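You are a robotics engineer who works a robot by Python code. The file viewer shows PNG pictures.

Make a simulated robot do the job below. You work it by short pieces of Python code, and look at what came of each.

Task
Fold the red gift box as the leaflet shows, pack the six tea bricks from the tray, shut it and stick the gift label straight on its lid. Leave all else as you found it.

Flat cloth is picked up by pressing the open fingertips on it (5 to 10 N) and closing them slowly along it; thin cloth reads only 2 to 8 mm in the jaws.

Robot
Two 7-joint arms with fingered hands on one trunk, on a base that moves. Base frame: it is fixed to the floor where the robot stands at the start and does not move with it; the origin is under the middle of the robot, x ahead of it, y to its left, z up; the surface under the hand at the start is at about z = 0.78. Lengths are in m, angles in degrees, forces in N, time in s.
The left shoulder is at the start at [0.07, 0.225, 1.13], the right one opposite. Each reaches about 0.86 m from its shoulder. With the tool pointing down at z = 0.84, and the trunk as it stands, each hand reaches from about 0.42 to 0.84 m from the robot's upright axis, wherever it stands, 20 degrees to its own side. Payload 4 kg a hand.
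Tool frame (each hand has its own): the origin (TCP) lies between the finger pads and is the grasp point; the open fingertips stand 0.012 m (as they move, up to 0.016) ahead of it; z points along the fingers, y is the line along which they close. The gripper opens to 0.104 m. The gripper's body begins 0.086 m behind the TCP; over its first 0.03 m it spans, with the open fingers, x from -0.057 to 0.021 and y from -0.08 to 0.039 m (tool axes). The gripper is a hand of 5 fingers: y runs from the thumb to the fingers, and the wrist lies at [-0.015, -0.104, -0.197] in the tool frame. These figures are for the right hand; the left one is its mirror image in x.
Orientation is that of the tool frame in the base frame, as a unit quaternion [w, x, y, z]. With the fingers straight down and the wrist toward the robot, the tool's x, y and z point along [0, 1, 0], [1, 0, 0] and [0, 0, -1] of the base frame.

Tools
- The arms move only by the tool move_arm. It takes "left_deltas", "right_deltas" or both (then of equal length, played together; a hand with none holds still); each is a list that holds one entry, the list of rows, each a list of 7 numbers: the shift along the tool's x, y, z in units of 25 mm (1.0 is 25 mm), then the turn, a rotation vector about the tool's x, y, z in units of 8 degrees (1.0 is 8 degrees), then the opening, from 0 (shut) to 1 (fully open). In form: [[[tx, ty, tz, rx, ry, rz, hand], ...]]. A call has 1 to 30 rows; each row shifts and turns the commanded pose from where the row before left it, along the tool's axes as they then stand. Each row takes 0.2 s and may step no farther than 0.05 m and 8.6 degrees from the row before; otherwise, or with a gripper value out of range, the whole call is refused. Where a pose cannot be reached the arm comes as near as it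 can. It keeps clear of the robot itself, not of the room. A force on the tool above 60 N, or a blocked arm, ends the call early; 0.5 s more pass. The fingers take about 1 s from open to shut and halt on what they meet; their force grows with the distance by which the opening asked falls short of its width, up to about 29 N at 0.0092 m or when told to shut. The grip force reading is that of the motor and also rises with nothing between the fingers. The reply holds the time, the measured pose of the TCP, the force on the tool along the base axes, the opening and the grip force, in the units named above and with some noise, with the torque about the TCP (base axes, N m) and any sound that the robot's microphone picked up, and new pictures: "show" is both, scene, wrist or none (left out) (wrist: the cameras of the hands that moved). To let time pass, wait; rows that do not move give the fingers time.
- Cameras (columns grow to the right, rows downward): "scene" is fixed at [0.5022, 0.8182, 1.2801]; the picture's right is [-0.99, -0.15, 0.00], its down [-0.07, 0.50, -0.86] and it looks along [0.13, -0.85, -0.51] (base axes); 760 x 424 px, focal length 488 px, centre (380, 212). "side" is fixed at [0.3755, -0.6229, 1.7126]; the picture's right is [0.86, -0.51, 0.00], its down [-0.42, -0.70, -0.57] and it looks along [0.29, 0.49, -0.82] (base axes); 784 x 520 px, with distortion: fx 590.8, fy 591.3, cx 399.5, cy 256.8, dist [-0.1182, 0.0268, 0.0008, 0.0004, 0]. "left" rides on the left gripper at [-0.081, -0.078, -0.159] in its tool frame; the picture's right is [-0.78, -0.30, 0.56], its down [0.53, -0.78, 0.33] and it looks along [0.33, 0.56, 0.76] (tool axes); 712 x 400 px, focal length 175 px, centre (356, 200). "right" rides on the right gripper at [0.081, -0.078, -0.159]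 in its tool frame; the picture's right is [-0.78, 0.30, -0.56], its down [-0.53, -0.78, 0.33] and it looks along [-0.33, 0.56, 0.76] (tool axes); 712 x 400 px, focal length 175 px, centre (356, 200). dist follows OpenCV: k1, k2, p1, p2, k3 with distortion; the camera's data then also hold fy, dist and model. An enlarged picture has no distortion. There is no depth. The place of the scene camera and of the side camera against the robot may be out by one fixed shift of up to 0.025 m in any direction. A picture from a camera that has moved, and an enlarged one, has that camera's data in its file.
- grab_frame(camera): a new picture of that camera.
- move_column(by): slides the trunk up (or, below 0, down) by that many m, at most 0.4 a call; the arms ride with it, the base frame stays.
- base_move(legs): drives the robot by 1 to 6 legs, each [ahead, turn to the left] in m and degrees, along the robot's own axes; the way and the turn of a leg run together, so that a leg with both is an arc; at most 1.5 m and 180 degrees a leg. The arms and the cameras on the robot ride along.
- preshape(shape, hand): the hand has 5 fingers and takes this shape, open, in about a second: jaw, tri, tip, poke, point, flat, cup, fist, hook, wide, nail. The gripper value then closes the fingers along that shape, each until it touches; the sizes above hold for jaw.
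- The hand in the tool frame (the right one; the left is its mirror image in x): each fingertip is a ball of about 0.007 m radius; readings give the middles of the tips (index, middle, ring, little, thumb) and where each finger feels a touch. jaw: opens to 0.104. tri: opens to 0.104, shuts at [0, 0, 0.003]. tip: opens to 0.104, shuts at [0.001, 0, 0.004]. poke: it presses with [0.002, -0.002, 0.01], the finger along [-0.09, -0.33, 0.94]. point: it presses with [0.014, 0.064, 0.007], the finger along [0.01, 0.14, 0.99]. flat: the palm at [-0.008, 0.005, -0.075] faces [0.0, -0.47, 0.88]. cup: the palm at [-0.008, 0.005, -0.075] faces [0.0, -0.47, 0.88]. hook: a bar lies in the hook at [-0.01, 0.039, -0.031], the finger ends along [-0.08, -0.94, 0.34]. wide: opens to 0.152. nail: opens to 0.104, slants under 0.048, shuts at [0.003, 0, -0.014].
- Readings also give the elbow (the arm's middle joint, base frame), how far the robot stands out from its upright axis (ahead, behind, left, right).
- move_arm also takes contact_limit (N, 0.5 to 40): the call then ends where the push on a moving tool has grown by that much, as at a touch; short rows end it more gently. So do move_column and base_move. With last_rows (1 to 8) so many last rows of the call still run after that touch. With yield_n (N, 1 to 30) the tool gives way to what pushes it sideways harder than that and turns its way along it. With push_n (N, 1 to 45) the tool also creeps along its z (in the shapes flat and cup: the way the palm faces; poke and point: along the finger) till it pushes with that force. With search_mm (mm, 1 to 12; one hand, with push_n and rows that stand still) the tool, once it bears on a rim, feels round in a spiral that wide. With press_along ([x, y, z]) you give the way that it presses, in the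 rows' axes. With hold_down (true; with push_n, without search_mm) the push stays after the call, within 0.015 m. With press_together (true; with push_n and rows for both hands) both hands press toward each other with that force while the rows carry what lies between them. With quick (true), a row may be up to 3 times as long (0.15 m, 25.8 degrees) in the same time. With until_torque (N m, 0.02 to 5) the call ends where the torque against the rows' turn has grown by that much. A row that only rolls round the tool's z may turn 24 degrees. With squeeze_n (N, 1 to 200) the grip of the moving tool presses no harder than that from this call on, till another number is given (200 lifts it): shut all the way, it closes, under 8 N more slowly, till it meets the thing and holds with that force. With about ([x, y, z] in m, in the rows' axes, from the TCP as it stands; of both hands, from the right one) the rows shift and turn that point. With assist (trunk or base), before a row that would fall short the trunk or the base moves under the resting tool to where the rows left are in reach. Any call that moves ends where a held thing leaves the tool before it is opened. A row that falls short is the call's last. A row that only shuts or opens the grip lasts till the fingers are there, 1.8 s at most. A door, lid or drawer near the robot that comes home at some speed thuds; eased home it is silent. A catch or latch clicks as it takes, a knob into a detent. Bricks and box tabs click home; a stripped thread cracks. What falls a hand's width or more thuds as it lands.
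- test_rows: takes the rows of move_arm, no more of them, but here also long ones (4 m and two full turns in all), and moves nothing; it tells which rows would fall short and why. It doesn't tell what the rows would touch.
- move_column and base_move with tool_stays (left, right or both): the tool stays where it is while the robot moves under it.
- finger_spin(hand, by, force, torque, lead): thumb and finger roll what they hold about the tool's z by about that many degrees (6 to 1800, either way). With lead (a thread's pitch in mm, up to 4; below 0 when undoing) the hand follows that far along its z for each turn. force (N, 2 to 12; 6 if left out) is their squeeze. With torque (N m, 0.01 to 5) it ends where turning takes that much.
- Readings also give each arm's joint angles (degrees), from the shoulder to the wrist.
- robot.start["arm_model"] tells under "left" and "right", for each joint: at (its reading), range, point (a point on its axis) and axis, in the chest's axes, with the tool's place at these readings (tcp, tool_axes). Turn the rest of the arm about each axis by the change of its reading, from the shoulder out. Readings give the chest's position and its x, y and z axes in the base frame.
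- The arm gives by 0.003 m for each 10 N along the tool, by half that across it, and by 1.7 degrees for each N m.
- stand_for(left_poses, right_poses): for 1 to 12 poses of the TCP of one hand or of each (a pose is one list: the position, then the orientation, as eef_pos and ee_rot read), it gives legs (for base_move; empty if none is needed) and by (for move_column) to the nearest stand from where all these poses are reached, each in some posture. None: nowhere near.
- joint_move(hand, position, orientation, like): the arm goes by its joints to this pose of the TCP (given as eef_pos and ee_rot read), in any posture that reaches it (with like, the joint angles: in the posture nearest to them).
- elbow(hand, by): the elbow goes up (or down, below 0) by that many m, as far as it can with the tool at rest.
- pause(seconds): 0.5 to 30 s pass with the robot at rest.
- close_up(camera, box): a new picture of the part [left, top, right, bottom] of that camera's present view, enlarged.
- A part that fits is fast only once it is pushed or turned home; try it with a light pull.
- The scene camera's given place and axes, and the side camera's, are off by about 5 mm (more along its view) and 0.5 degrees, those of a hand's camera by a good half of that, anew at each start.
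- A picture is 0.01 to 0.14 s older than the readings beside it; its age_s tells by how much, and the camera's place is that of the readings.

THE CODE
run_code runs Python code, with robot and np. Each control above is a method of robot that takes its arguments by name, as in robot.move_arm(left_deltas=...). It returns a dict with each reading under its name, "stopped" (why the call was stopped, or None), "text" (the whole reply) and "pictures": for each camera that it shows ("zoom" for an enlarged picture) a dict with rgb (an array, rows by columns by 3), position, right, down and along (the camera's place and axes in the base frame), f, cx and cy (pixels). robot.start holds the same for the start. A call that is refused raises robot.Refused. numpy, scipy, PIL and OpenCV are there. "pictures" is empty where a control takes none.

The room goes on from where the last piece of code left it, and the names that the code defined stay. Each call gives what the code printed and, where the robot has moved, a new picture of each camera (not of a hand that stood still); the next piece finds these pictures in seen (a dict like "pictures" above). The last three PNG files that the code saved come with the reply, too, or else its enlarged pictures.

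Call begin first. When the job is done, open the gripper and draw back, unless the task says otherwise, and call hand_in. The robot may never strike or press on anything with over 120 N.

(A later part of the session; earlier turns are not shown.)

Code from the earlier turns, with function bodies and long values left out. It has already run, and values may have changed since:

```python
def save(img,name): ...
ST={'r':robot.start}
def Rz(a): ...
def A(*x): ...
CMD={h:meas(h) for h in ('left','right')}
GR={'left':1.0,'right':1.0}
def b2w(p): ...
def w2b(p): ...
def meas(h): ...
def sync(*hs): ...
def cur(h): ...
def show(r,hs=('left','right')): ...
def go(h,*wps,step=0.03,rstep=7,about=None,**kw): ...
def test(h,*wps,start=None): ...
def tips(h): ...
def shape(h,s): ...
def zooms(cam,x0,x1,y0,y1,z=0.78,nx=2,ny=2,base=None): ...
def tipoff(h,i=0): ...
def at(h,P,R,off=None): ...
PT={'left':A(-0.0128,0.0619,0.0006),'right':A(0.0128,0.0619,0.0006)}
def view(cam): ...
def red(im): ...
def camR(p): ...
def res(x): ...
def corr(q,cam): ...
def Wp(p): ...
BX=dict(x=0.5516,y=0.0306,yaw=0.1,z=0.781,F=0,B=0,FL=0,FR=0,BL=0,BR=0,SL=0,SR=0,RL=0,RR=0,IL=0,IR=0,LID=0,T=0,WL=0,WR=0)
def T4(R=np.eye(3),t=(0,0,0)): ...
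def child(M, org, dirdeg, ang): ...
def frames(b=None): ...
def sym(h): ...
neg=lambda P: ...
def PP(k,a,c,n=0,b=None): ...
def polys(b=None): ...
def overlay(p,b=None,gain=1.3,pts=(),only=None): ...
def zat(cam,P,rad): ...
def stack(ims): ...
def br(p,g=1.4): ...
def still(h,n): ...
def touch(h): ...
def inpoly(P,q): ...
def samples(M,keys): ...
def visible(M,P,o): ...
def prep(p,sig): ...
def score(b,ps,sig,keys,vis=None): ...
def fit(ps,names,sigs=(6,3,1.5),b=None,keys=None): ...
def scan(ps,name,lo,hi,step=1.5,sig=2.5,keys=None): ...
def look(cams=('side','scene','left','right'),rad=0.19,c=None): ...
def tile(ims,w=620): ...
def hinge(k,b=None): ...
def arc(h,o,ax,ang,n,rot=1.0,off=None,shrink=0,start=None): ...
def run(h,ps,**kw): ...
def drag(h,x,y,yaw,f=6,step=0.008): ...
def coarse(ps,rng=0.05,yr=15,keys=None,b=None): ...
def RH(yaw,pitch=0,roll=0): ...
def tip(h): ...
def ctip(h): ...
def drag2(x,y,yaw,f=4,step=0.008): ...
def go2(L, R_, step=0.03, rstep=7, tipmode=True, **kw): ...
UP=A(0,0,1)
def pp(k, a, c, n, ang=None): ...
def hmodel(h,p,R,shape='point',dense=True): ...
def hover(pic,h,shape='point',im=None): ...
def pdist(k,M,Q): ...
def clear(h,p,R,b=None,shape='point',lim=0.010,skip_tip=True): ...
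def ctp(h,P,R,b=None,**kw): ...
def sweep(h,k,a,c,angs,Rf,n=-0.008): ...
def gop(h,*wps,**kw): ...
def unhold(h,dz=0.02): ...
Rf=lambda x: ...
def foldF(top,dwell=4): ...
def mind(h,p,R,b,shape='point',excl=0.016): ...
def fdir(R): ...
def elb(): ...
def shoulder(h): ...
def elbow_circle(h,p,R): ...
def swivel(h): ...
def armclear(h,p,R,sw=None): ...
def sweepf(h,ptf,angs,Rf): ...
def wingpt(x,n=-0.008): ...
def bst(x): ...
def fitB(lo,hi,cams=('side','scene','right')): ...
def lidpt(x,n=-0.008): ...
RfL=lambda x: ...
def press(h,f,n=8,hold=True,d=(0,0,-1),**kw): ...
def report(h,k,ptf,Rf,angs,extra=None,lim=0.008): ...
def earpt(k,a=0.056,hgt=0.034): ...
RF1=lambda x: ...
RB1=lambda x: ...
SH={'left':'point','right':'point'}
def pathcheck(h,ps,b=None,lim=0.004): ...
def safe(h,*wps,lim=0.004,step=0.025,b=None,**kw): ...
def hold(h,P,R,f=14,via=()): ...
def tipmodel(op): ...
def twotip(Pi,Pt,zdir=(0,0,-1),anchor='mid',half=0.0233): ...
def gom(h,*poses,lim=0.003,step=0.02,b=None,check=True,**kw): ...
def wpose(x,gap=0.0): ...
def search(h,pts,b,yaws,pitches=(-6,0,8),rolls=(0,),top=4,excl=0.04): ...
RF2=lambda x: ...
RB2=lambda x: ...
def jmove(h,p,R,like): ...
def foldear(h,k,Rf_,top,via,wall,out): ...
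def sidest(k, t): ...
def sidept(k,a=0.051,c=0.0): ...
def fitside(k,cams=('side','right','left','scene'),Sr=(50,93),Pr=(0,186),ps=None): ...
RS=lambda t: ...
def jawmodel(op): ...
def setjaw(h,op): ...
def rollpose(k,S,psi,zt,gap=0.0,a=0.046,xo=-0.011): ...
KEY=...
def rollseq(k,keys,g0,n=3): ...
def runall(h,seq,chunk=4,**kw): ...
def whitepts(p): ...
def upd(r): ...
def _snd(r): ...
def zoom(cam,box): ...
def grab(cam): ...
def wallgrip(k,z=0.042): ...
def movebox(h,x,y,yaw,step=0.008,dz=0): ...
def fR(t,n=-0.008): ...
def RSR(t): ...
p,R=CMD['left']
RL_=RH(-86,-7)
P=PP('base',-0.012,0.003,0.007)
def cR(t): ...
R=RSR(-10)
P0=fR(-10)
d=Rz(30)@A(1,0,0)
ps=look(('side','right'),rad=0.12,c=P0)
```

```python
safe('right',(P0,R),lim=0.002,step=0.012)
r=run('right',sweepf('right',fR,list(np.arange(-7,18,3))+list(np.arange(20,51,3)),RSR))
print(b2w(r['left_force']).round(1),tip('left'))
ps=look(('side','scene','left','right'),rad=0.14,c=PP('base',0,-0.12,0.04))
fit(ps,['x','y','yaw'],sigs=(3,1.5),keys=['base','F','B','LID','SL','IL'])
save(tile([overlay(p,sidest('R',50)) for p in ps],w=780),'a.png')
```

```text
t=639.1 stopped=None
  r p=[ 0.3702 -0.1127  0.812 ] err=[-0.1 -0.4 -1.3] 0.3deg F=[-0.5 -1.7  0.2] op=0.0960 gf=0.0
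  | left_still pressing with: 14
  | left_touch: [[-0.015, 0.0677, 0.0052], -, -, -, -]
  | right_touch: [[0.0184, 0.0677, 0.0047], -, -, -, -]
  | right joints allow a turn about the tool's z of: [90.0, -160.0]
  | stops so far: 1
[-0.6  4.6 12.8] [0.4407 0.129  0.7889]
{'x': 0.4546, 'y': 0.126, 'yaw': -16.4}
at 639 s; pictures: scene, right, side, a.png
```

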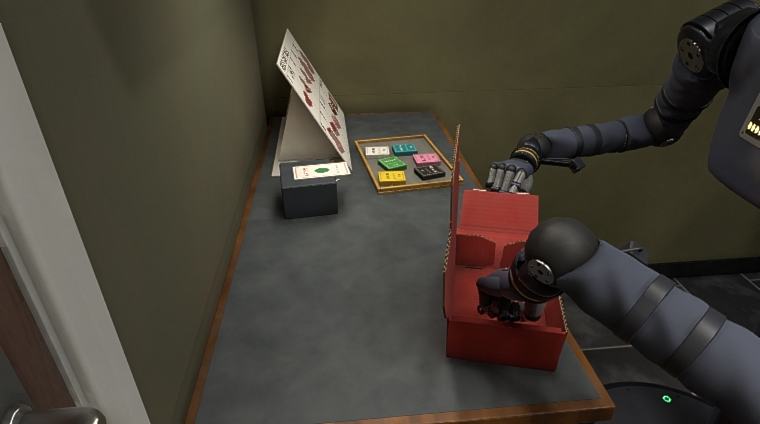

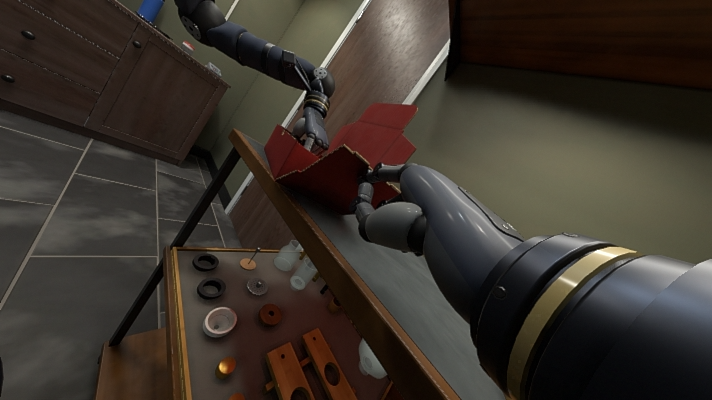

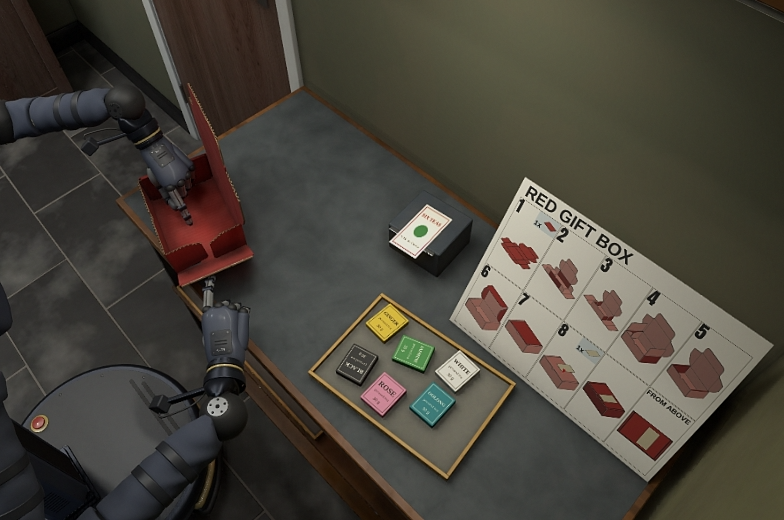

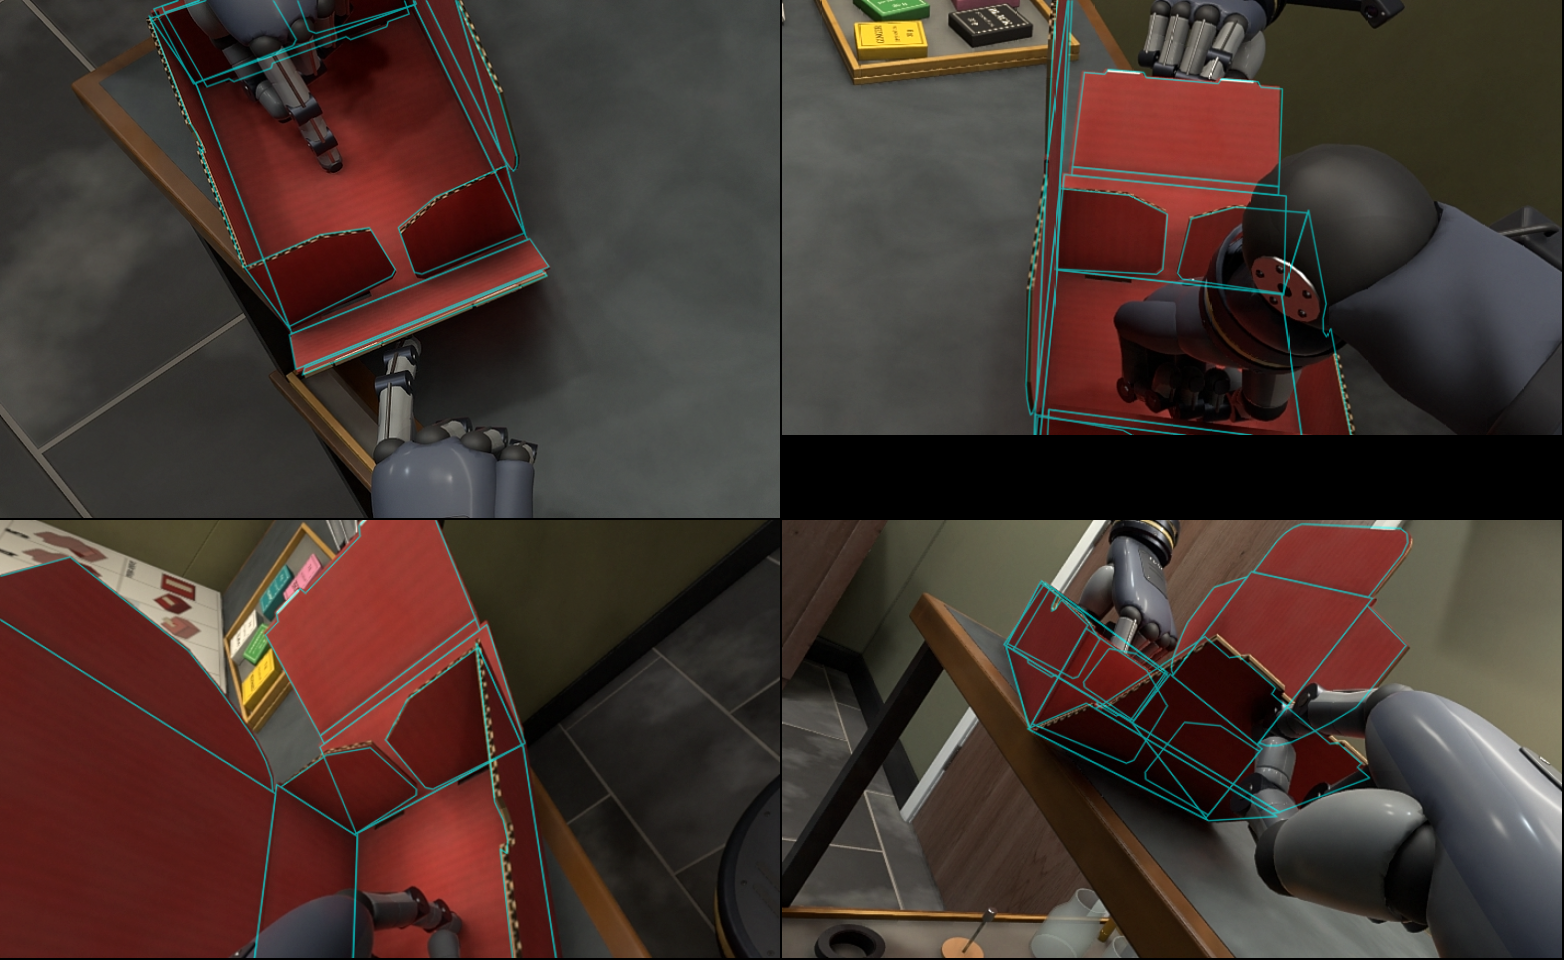

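```python
r=run('right',sweepf('right',fR,list(np.arange(53,141,3)),RSR))
print(b2w(r['left_force']).round(1),tip('left'))
ps=look(('side','scene','left','right'),rad=0.12,c=PP('base',0,-0.10,0.06))
fit(ps,['x','y','yaw'],sigs=(3,1.5),keys=['base','F','B','LID','SL','IL'])
save(tile([overlay(p,sidest('R',140)) for p in ps],w=780),'a.png')
```

```text
t=645.6 stopped=None
  r p=[ 0.421  -0.0023  0.8778] err=[ 1.8 -0.2 -0.2] 0.3deg F=[-0.6 -1.5  0.8] op=0.0960 gf=0.0
  | left_still pressing with: 14
  | left_touch: [[-0.0154, 0.0681, 0.0051], -, -, -, -]
  | right_touch: [[0.0185, 0.0678, 0.005], -, -, -, -]
  | right joints allow a turn about the tool's z of: [90.0, -190.0]
  | stops so far: 1
[ 0.   3.9 13.9] [0.4407 0.1288 0.789 ]
{'x': 0.4531, 'y': 0.1253, 'yaw': -16.1}
at 646 s; pictures: scene, right, side, a.png
```

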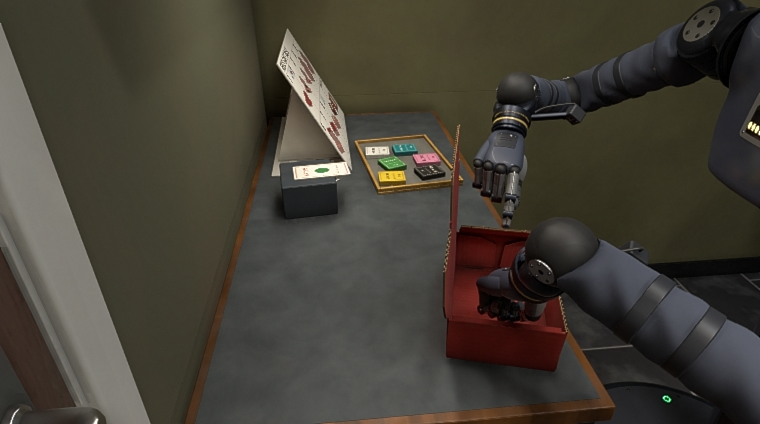

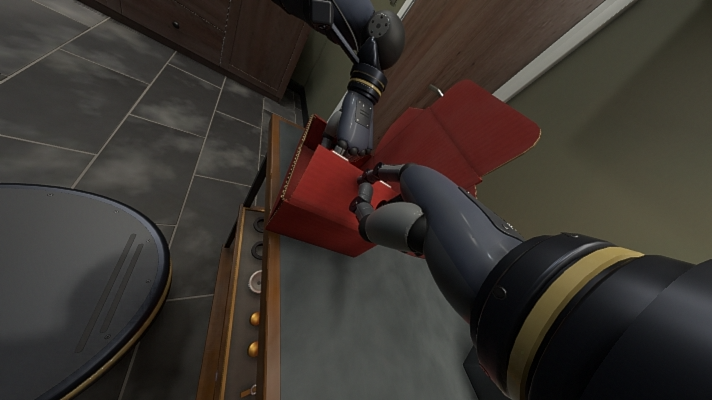

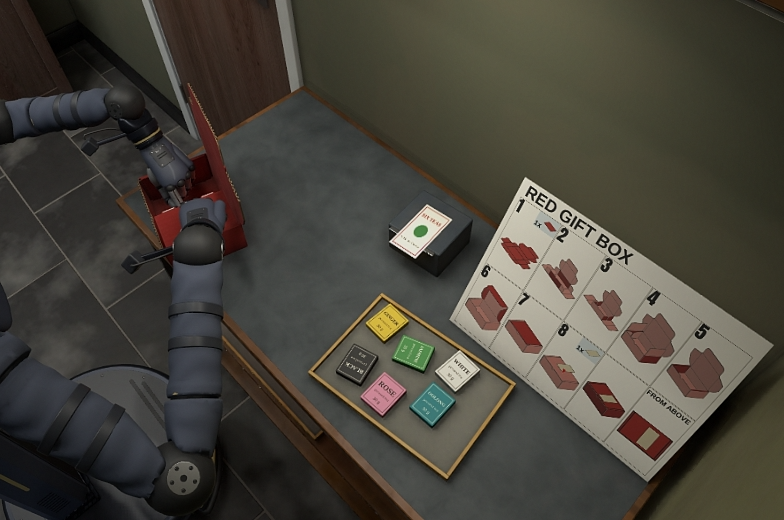

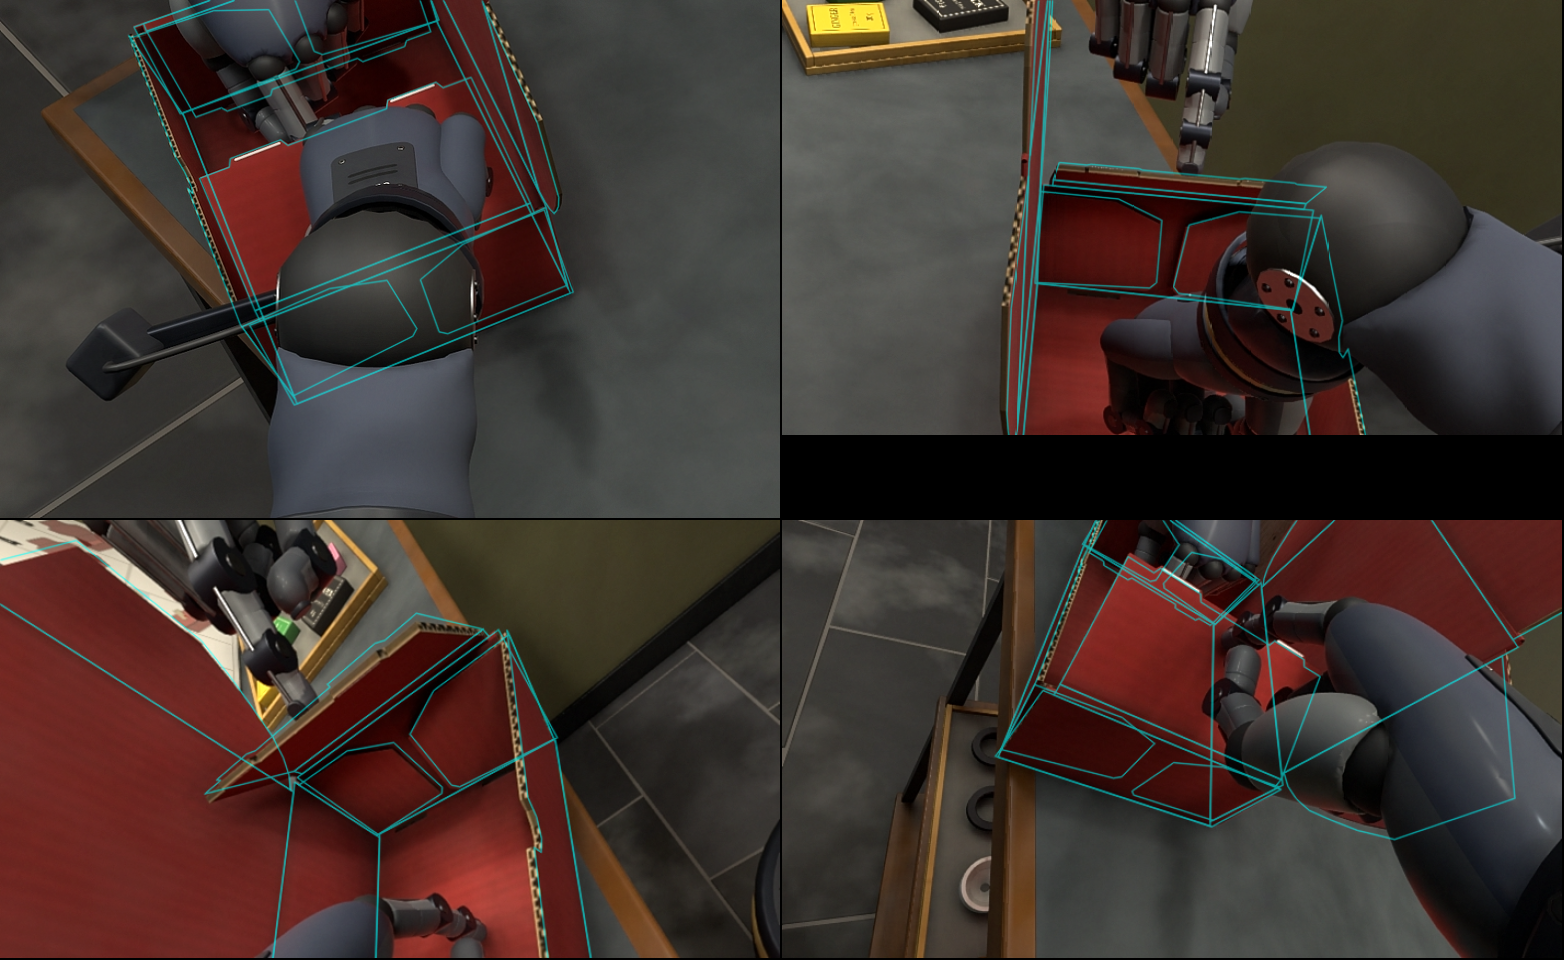

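```python
def handgap(pl,Rl,pr,Rr_):
    a=hmodel('left',pl,Rl,SH['left']);b=hmodel('right',pr,Rr_,SH['right'])
    return float((np.linalg.norm(a[:,None,:3]-b[None,:,:3],axis=2)-a[:,None,3]-b[None,:,3]).min())
gs=[]
for t in (150,170,190,205,222):
    R=RSR(t);p=at('right',fR(t),R,PT['right']);gs.append(handgap(*meas('left'),p,R));print(t,round(gs[-1],3),ctp('right',fR(t),R,sidest('R',t),lim=0.008))
if min(gs)>0.012:
    r=run('right',sweepf('right',fR,list(np.arange(143,222,3))+[222],RSR))
    r=upd(robot.pause(seconds=14)); print(b2w(r['right_force']).round(1))
    ps=look(('side','scene','left','right'),rad=0.12,c=PP('base',0,-0.10,0.06))
    save(tile([overlay(p,sidest('R',222)) for p in ps],w=780),'a.png')
```

```text
150 0.07 {'IR:idx': 7.1}
170 0.055 {'IR:idx': 7.3}
190 0.045 {'IR:idx': 6.9}
205 0.044 {'IR:idx': 6.6}
222 0.044 {'IR:idx': 6.5, 'LID:palm': 5.8}
t=651.7 stopped=None
  r p=[0.424  0.0112 0.8492] err=[ 0.6 -0.8 -0.2] 0.7deg F=[0.3 1.1 2.3] op=0.0000 gf=0.0
  | left_still pressing with: 14
  | left_touch: [[-0.0153, 0.0676, 0.0056], -, -, -, -]
  | right_touch: [[0.0128, 0.0622, 0.0046], -, -, -, -]
  | right joints allow a turn about the tool's z of: [170.0, -170.0]
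  | stops so far: 1
[0.6 1.2 1. ]
at 666 s; pictures: scene, right, left, side, a.png
```

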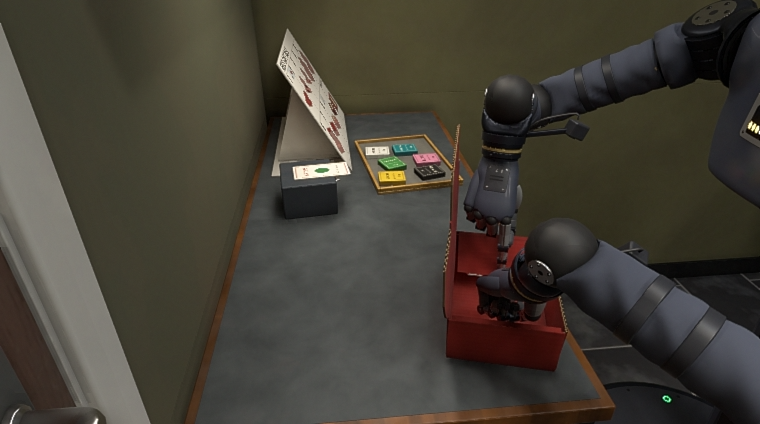

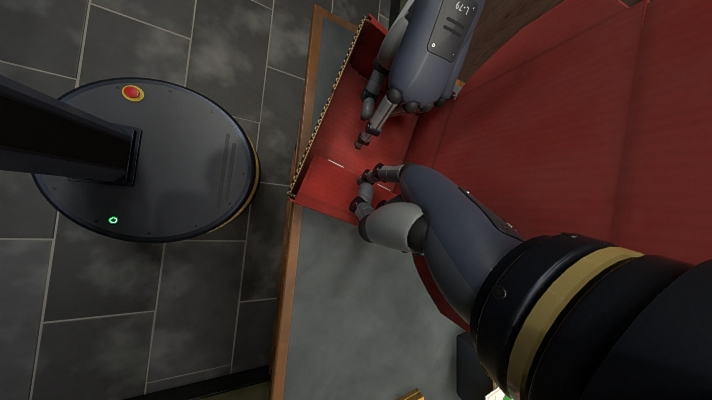

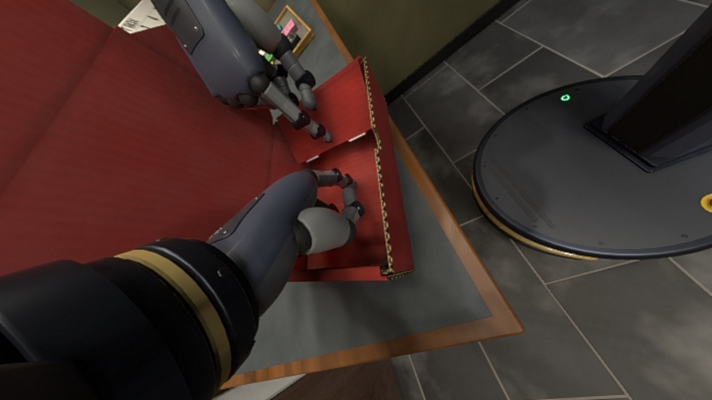

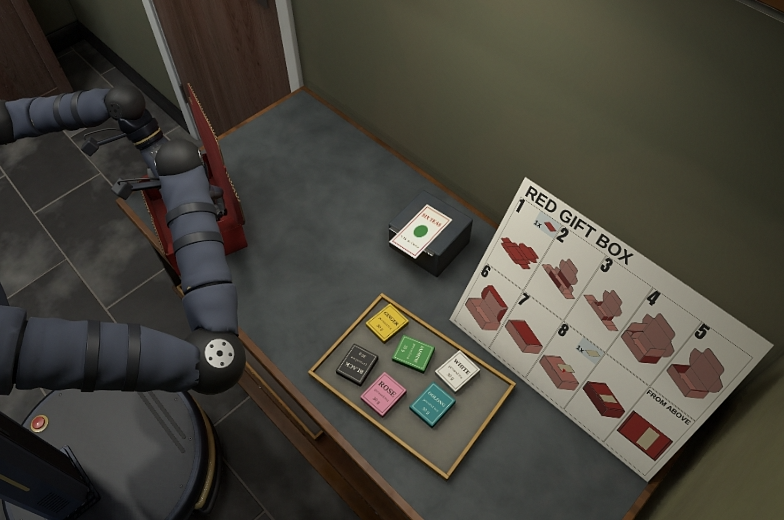

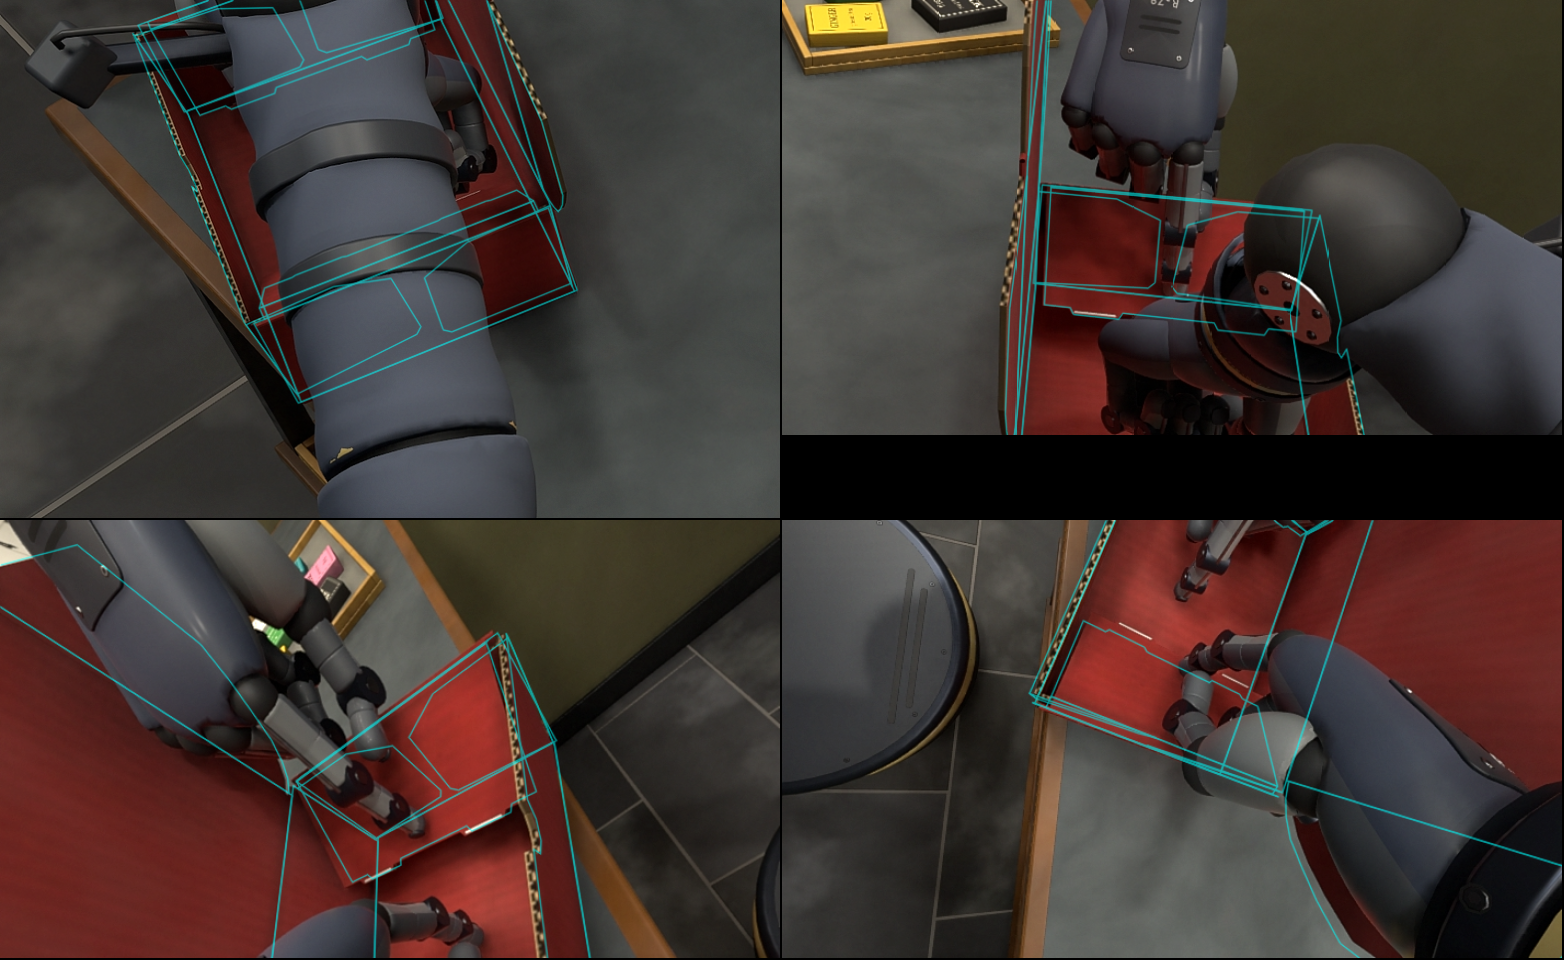

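```python
r=run('right',sweepf('right',fR,list(np.arange(216,135,-6)),RSR),quiet=True)
R=RH(74,5);gop('right',(ctip('right')+A(0,0,0.05),R),quiet=True)
ps=fitside('R',Sr=(55,93),Pr=(60,130))
save(tile([overlay(p) for p in ps],w=780),'a.png')
print(b2w(r['left_force']).round(1))
```

```text
{'SR': 66.6, 'RR': 66.5, 'IR': 30.6}
{'x': 0.4537, 'y': 0.1254, 'yaw': -16.0, 'F': 85.6, 'B': 87.5}
[-1.8  2.6 13.5]
at 670 s; pictures: scene, right, left, side, a.png
```

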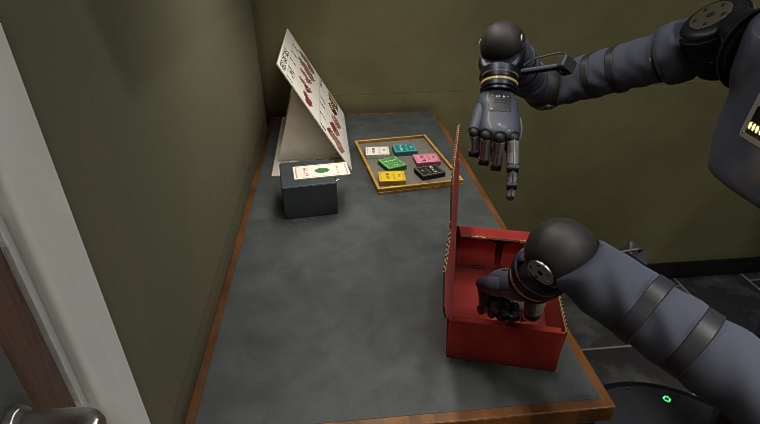

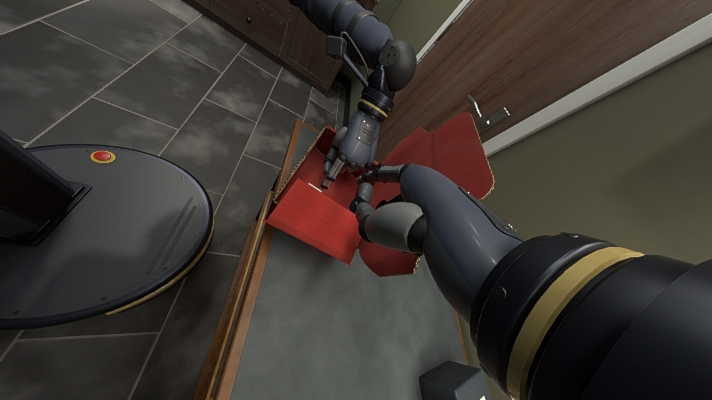

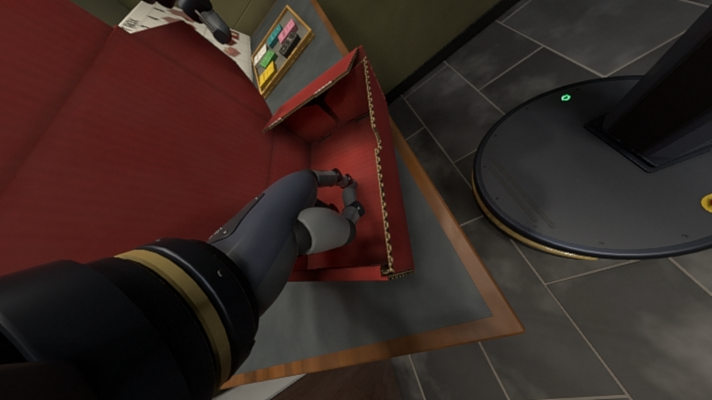

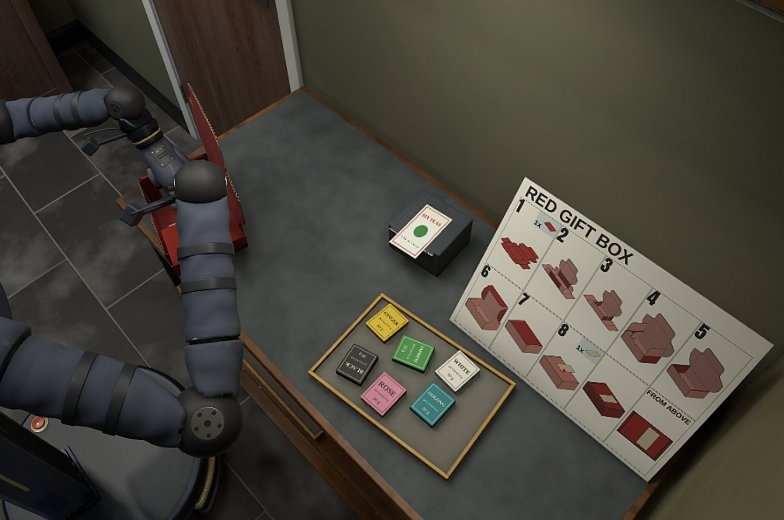

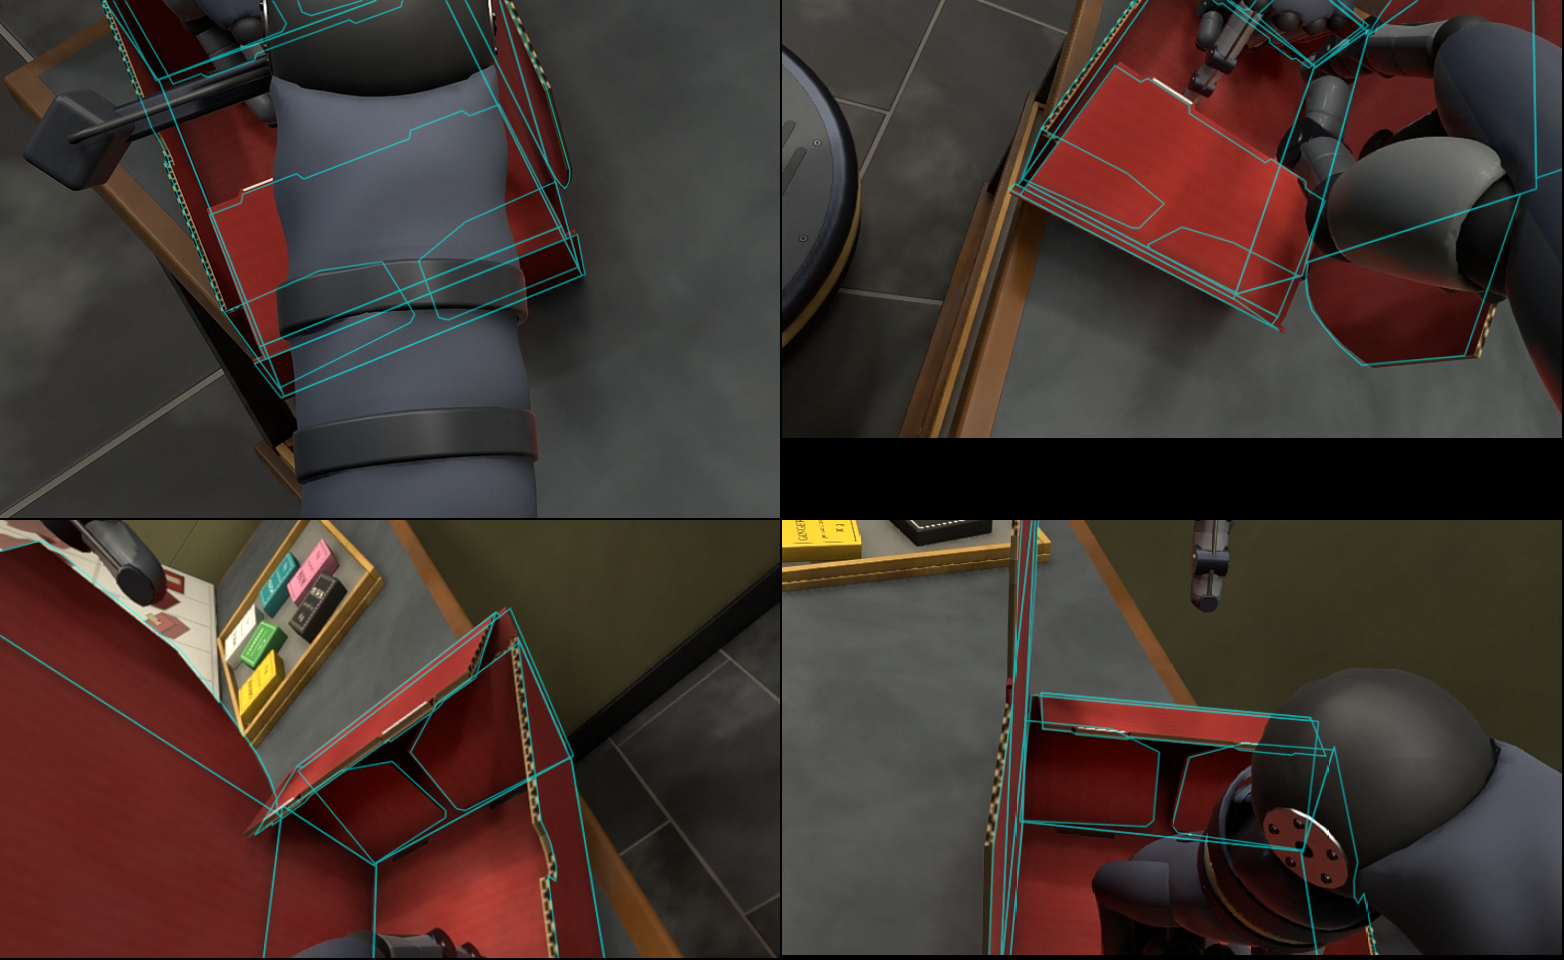

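```python
for q in KEY:
    p,R,op,b=rollpose('R',*q); setjaw('right',op)
    print(q,p.round(3),round(op,3),round(np.degrees(np.arccos(-R[2,2])),1),clear('right',p,R,b,shape='jaw',lim=0.004,skip_tip=False),round(handgap(*meas('left'),p,R),3),armclear('right',p,R))
SH['right']='point'
print(meas('right'),ST['r']['right_joint angles'])
```

```text
(68, 95, 0.05, 0.008) [0.41  0.013 0.852] 0.062 48.4 {} 0.091 {'elbow': array([ 0.089, -0.342,  0.9  ]), 'table': 0.08, 'reach': 0.403}
(80, 95, 0.05, 0.003) [0.415 0.03  0.851] 0.055 34.8 {'SR:thumb': 3.6, 'IR:idx': 2.4} 0.069 {'elbow': array([ 0.126, -0.345,  0.914]), 'table': 0.123, 'reach': 0.38}
(90, 97, 0.05, 0) [0.419 0.043 0.847] 0.05 22.2 {'SR:thumb': 0.5, 'IR:idx': -0.6} 0.051 {'elbow': array([ 0.168, -0.337,  0.927]), 'table': 0.145, 'reach': 0.371}
(90, 115, 0.046, 0) [0.419 0.043 0.837] 0.046 12.7 {'SR:thumb': 0.4, 'IR:idx': -0.7} 0.048 {'elbow': array([ 0.195, -0.327,  0.934]), 'table': 0.15, 'reach': 0.371}
(90, 135, 0.041, 0) [0.418 0.041 0.827] 0.038 3.0 {'SR:thumb': 0.3, 'IR:idx': -0.8} 0.046 {'elbow': array([ 0.22 , -0.312,  0.94 ]), 'table': 0.149, 'reach': 0.376}
(90, 150, 0.035, 0) [0.417 0.037 0.819] 0.03 1.1 {'SR:thumb': 0.2, 'IR:idx': -0.8} 0.046 {'elbow': array([ 0.228, -0.306,  0.94 ]), 'table': 0.146, 'reach': 0.38}
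(90, 165, 0.029, 0) [0.416 0.032 0.813] 0.02 3.6 {'SR:thumb': 0.2, 'IR:idx': -0.8} 0.049 {'elbow': array([ 0.229, -0.304,  0.939]), 'table': 0.145, 'reach': 0.382}
(90, 180, 0.024, 0) [0.414 0.027 0.808] 0.008 3.9 {'FR:idx': -0.5, 'SR:thumb': 0.2, 'IR:mid': -0.8} 0.056 {'elbow': array([ 0.225, -0.306,  0.938]), 'table': 0.144, 'reach': 0.382}
(array([ 0.429 , -0.0085,  0.9387]), array([[-0.9602,  0.2785,  0.0217],
       [ 0.2793,  0.9568,  0.0811],
       [ 0.0018,  0.0839, -0.9965]])) [49.2, 46.8, -38.8, 117.4, 86.4, -77.9, -18.0]
at 670 s; pictures: none, as the robot has not moved
```

```python
p1,R1,op1,_=rollpose('R',*KEY[1]);out=Rz(BX['yaw'])@A(0,-1,0)
sync('right')
gom('right',(p1+0.025*out+0.09*UP,R1))
shape('right','jaw');sync('right');setjaw('right',0.062)
run('right',[(*CMD['right'],0.062/0.104)]*2,quiet=True)
for dz in (0.05,0.03,0.012):
    print(clear('right',p1+0.02*out+dz*UP,R1,BX,shape='jaw',lim=0.01,skip_tip=False))
r=gom('right',(p1+0.02*out+0.014*UP,R1),lim=-0.002,step=0.012,squeeze_n=29)
show(r,('right',))
ps=look(('side','scene','left','right'),rad=0.10,c=PP('base',0,-0.11,0.06))
save(tile([br(p) for p in ps],w=780),'a.png')
```

```text
{}
{}
{'SR:thumb': 8.8, 'RR:thumb': 8.8}
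t=675.5 stopped=None
  r p=[0.4093 0.0112 0.865 ] err=[-0.1  0.5 -0.1] 0.3deg F=[-0.4  0.5  0. ] op=0.0620 gf=0.0
  | left_still pressing with: 14
  | left_touch: [[-0.0147, 0.0678, 0.0053], -, -, -, -]
  | right joints allow a turn about the tool's z of: [120.0, -170.0]
  | stops so far: 1
at 676 s; pictures: scene, right, side, a.png
```

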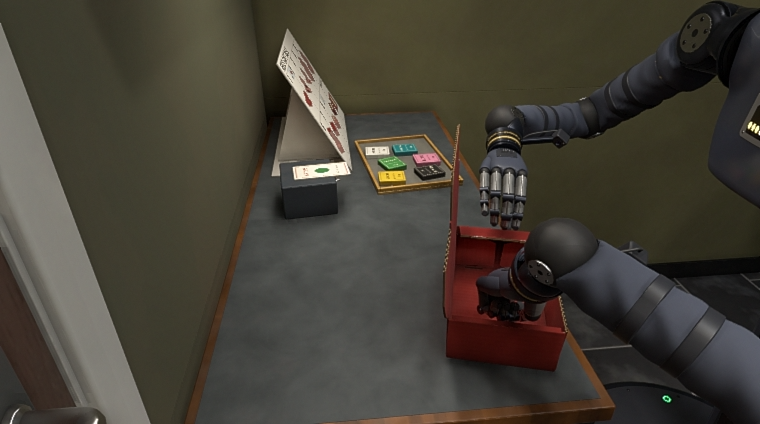

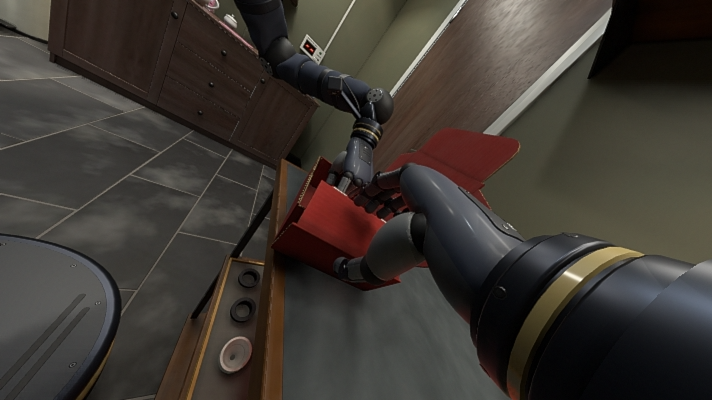

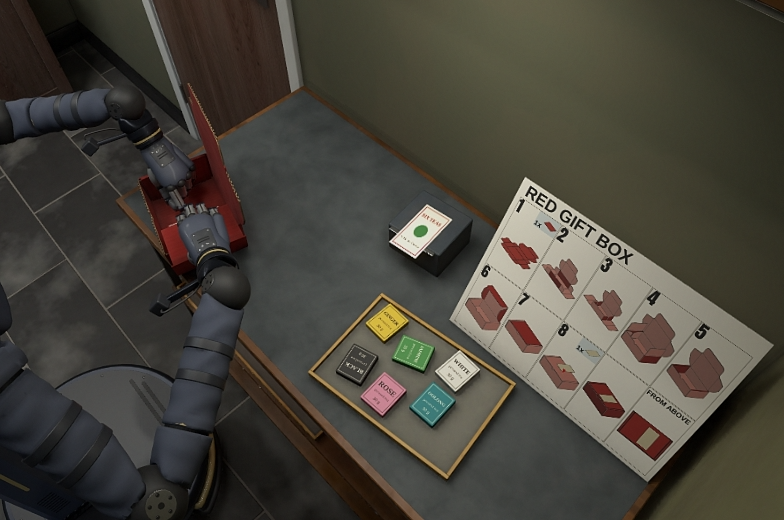

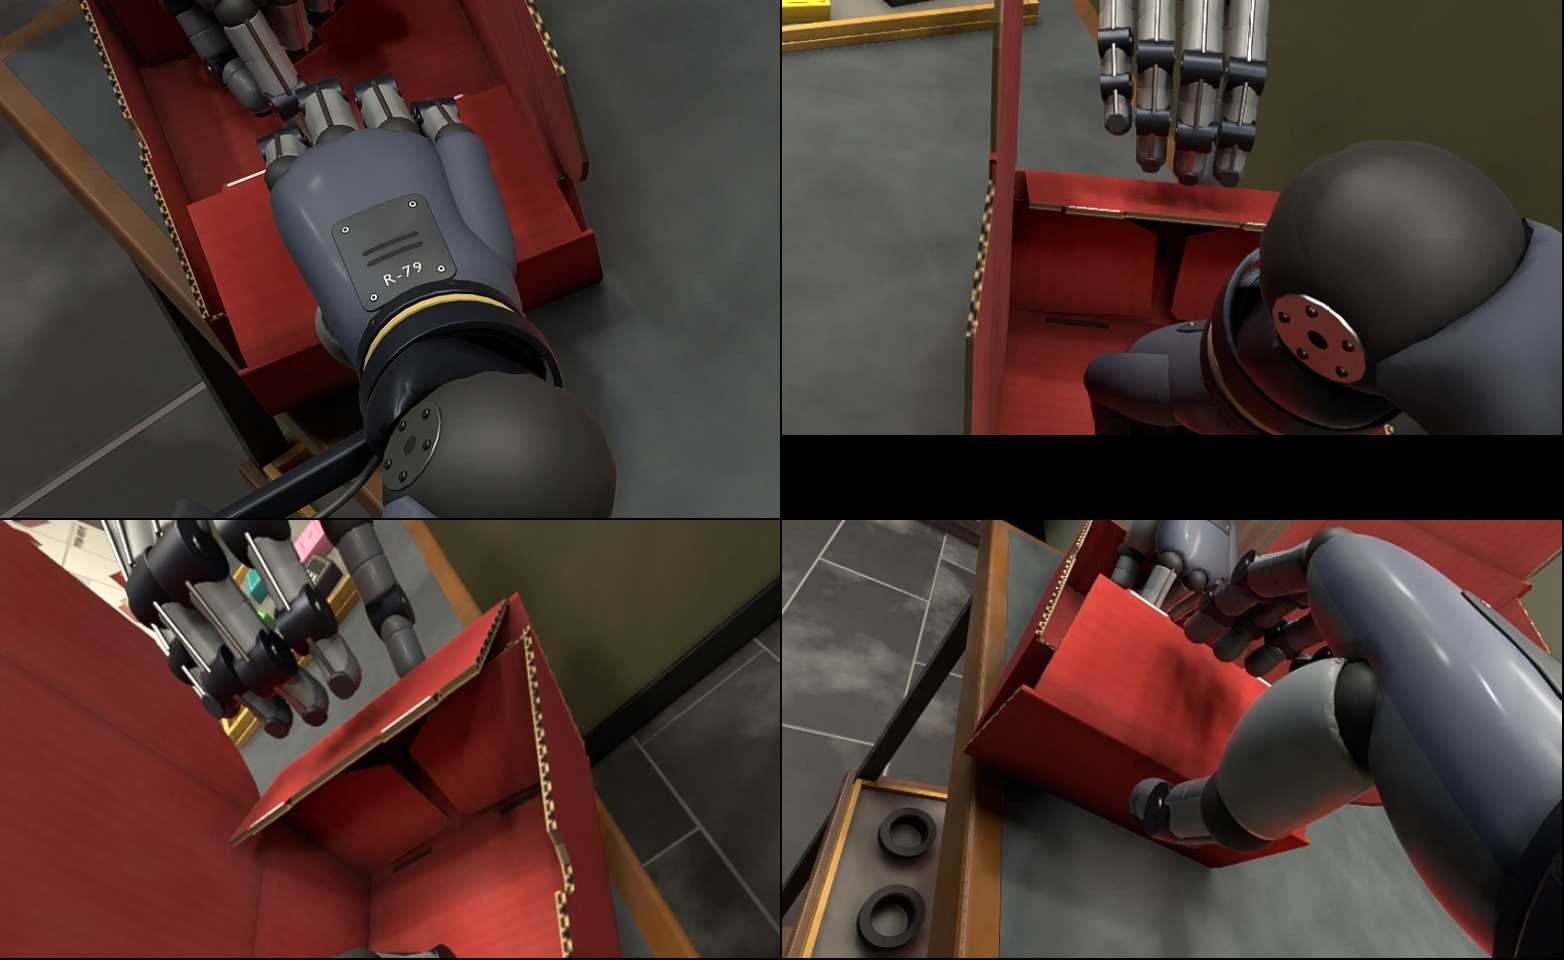

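```python
go('right',(p1,R1,0.062/0.104),step=0.005,quiet=True)
seq=rollseq('R',KEY[1:6],GR['right'])
r=runall('right',seq,chunk=3)
show(r,('right',))
ps=look(('side','scene','left','right'),rad=0.10,c=PP('base',0,-0.10,0.04))
save(tile([br(p) for p in ps],w=780),'a.png')
```

```text
new keys {'stopped in row 3 (right hand)': 'the held thing left the tool; the commanded pose is now the measured one'}
t=678.0 stopped=stopped in row 3 (right hand): the held thing left the tool; the commanded pose is now the measured one
  r p=[0.4177 0.0336 0.8486] err=[-1.  -9.4  1.8] 5.8deg F=[ 0.6 -0.7  0.4] op=0.0558 gf=0.1
  | left_still pressing with: 14
  | left_touch: [[-0.015, 0.0674, 0.0061], -, -, -, -]
  | right_touch: [-, [-0.0131, 0.0322, 0.0124], -, -, -]
  | right joints allow a turn about the tool's z of: [120.0, -170.0]
  | stops so far: 1
  | stopped in row 3 (right hand): the held thing left the tool; the commanded pose is now the measured one
3 op 0.0542 ask 0.0531 gf 0.2 [ 0.  -0.4 -0.1] [None, None, None, None, 1] []
6 op 0.0393 ask 0.0488 gf 2.0 [-0.4 -1.   3.1] [1, 1, None, None, 1] []
9 op 0.0385 ask 0.0378 gf 6.3 [-0.7 -1.1  2.1] [1, 1, 1, None, 1] []
12 op 0.0313 ask 0.0327 gf 2.6 [-0.6 -0.7  3.8] [1, None, 1, None, 1] []
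t=682.8 stopped=None
  r p=[0.4169 0.0375 0.8198] err=[0.  0.5 0.5] 0.3deg F=[-0.6 -0.7  3.8] op=0.0313 gf=2.6
  | left_still pressing with: 14
  | left_touch: [[-0.0154, 0.0686, 0.0048], -, -, -, -]
  | right_touch: [[0.0056, 0.0173, 0.0056], -, [-0.026, 0.0142, 0.0028], -, [0.0, -0.0139, 0.002]]
  | right joints allow a turn about the tool's z of: [90.0, -180.0]
  | stops so far: 1
at 683 s; pictures: scene, right, side, a.png
```

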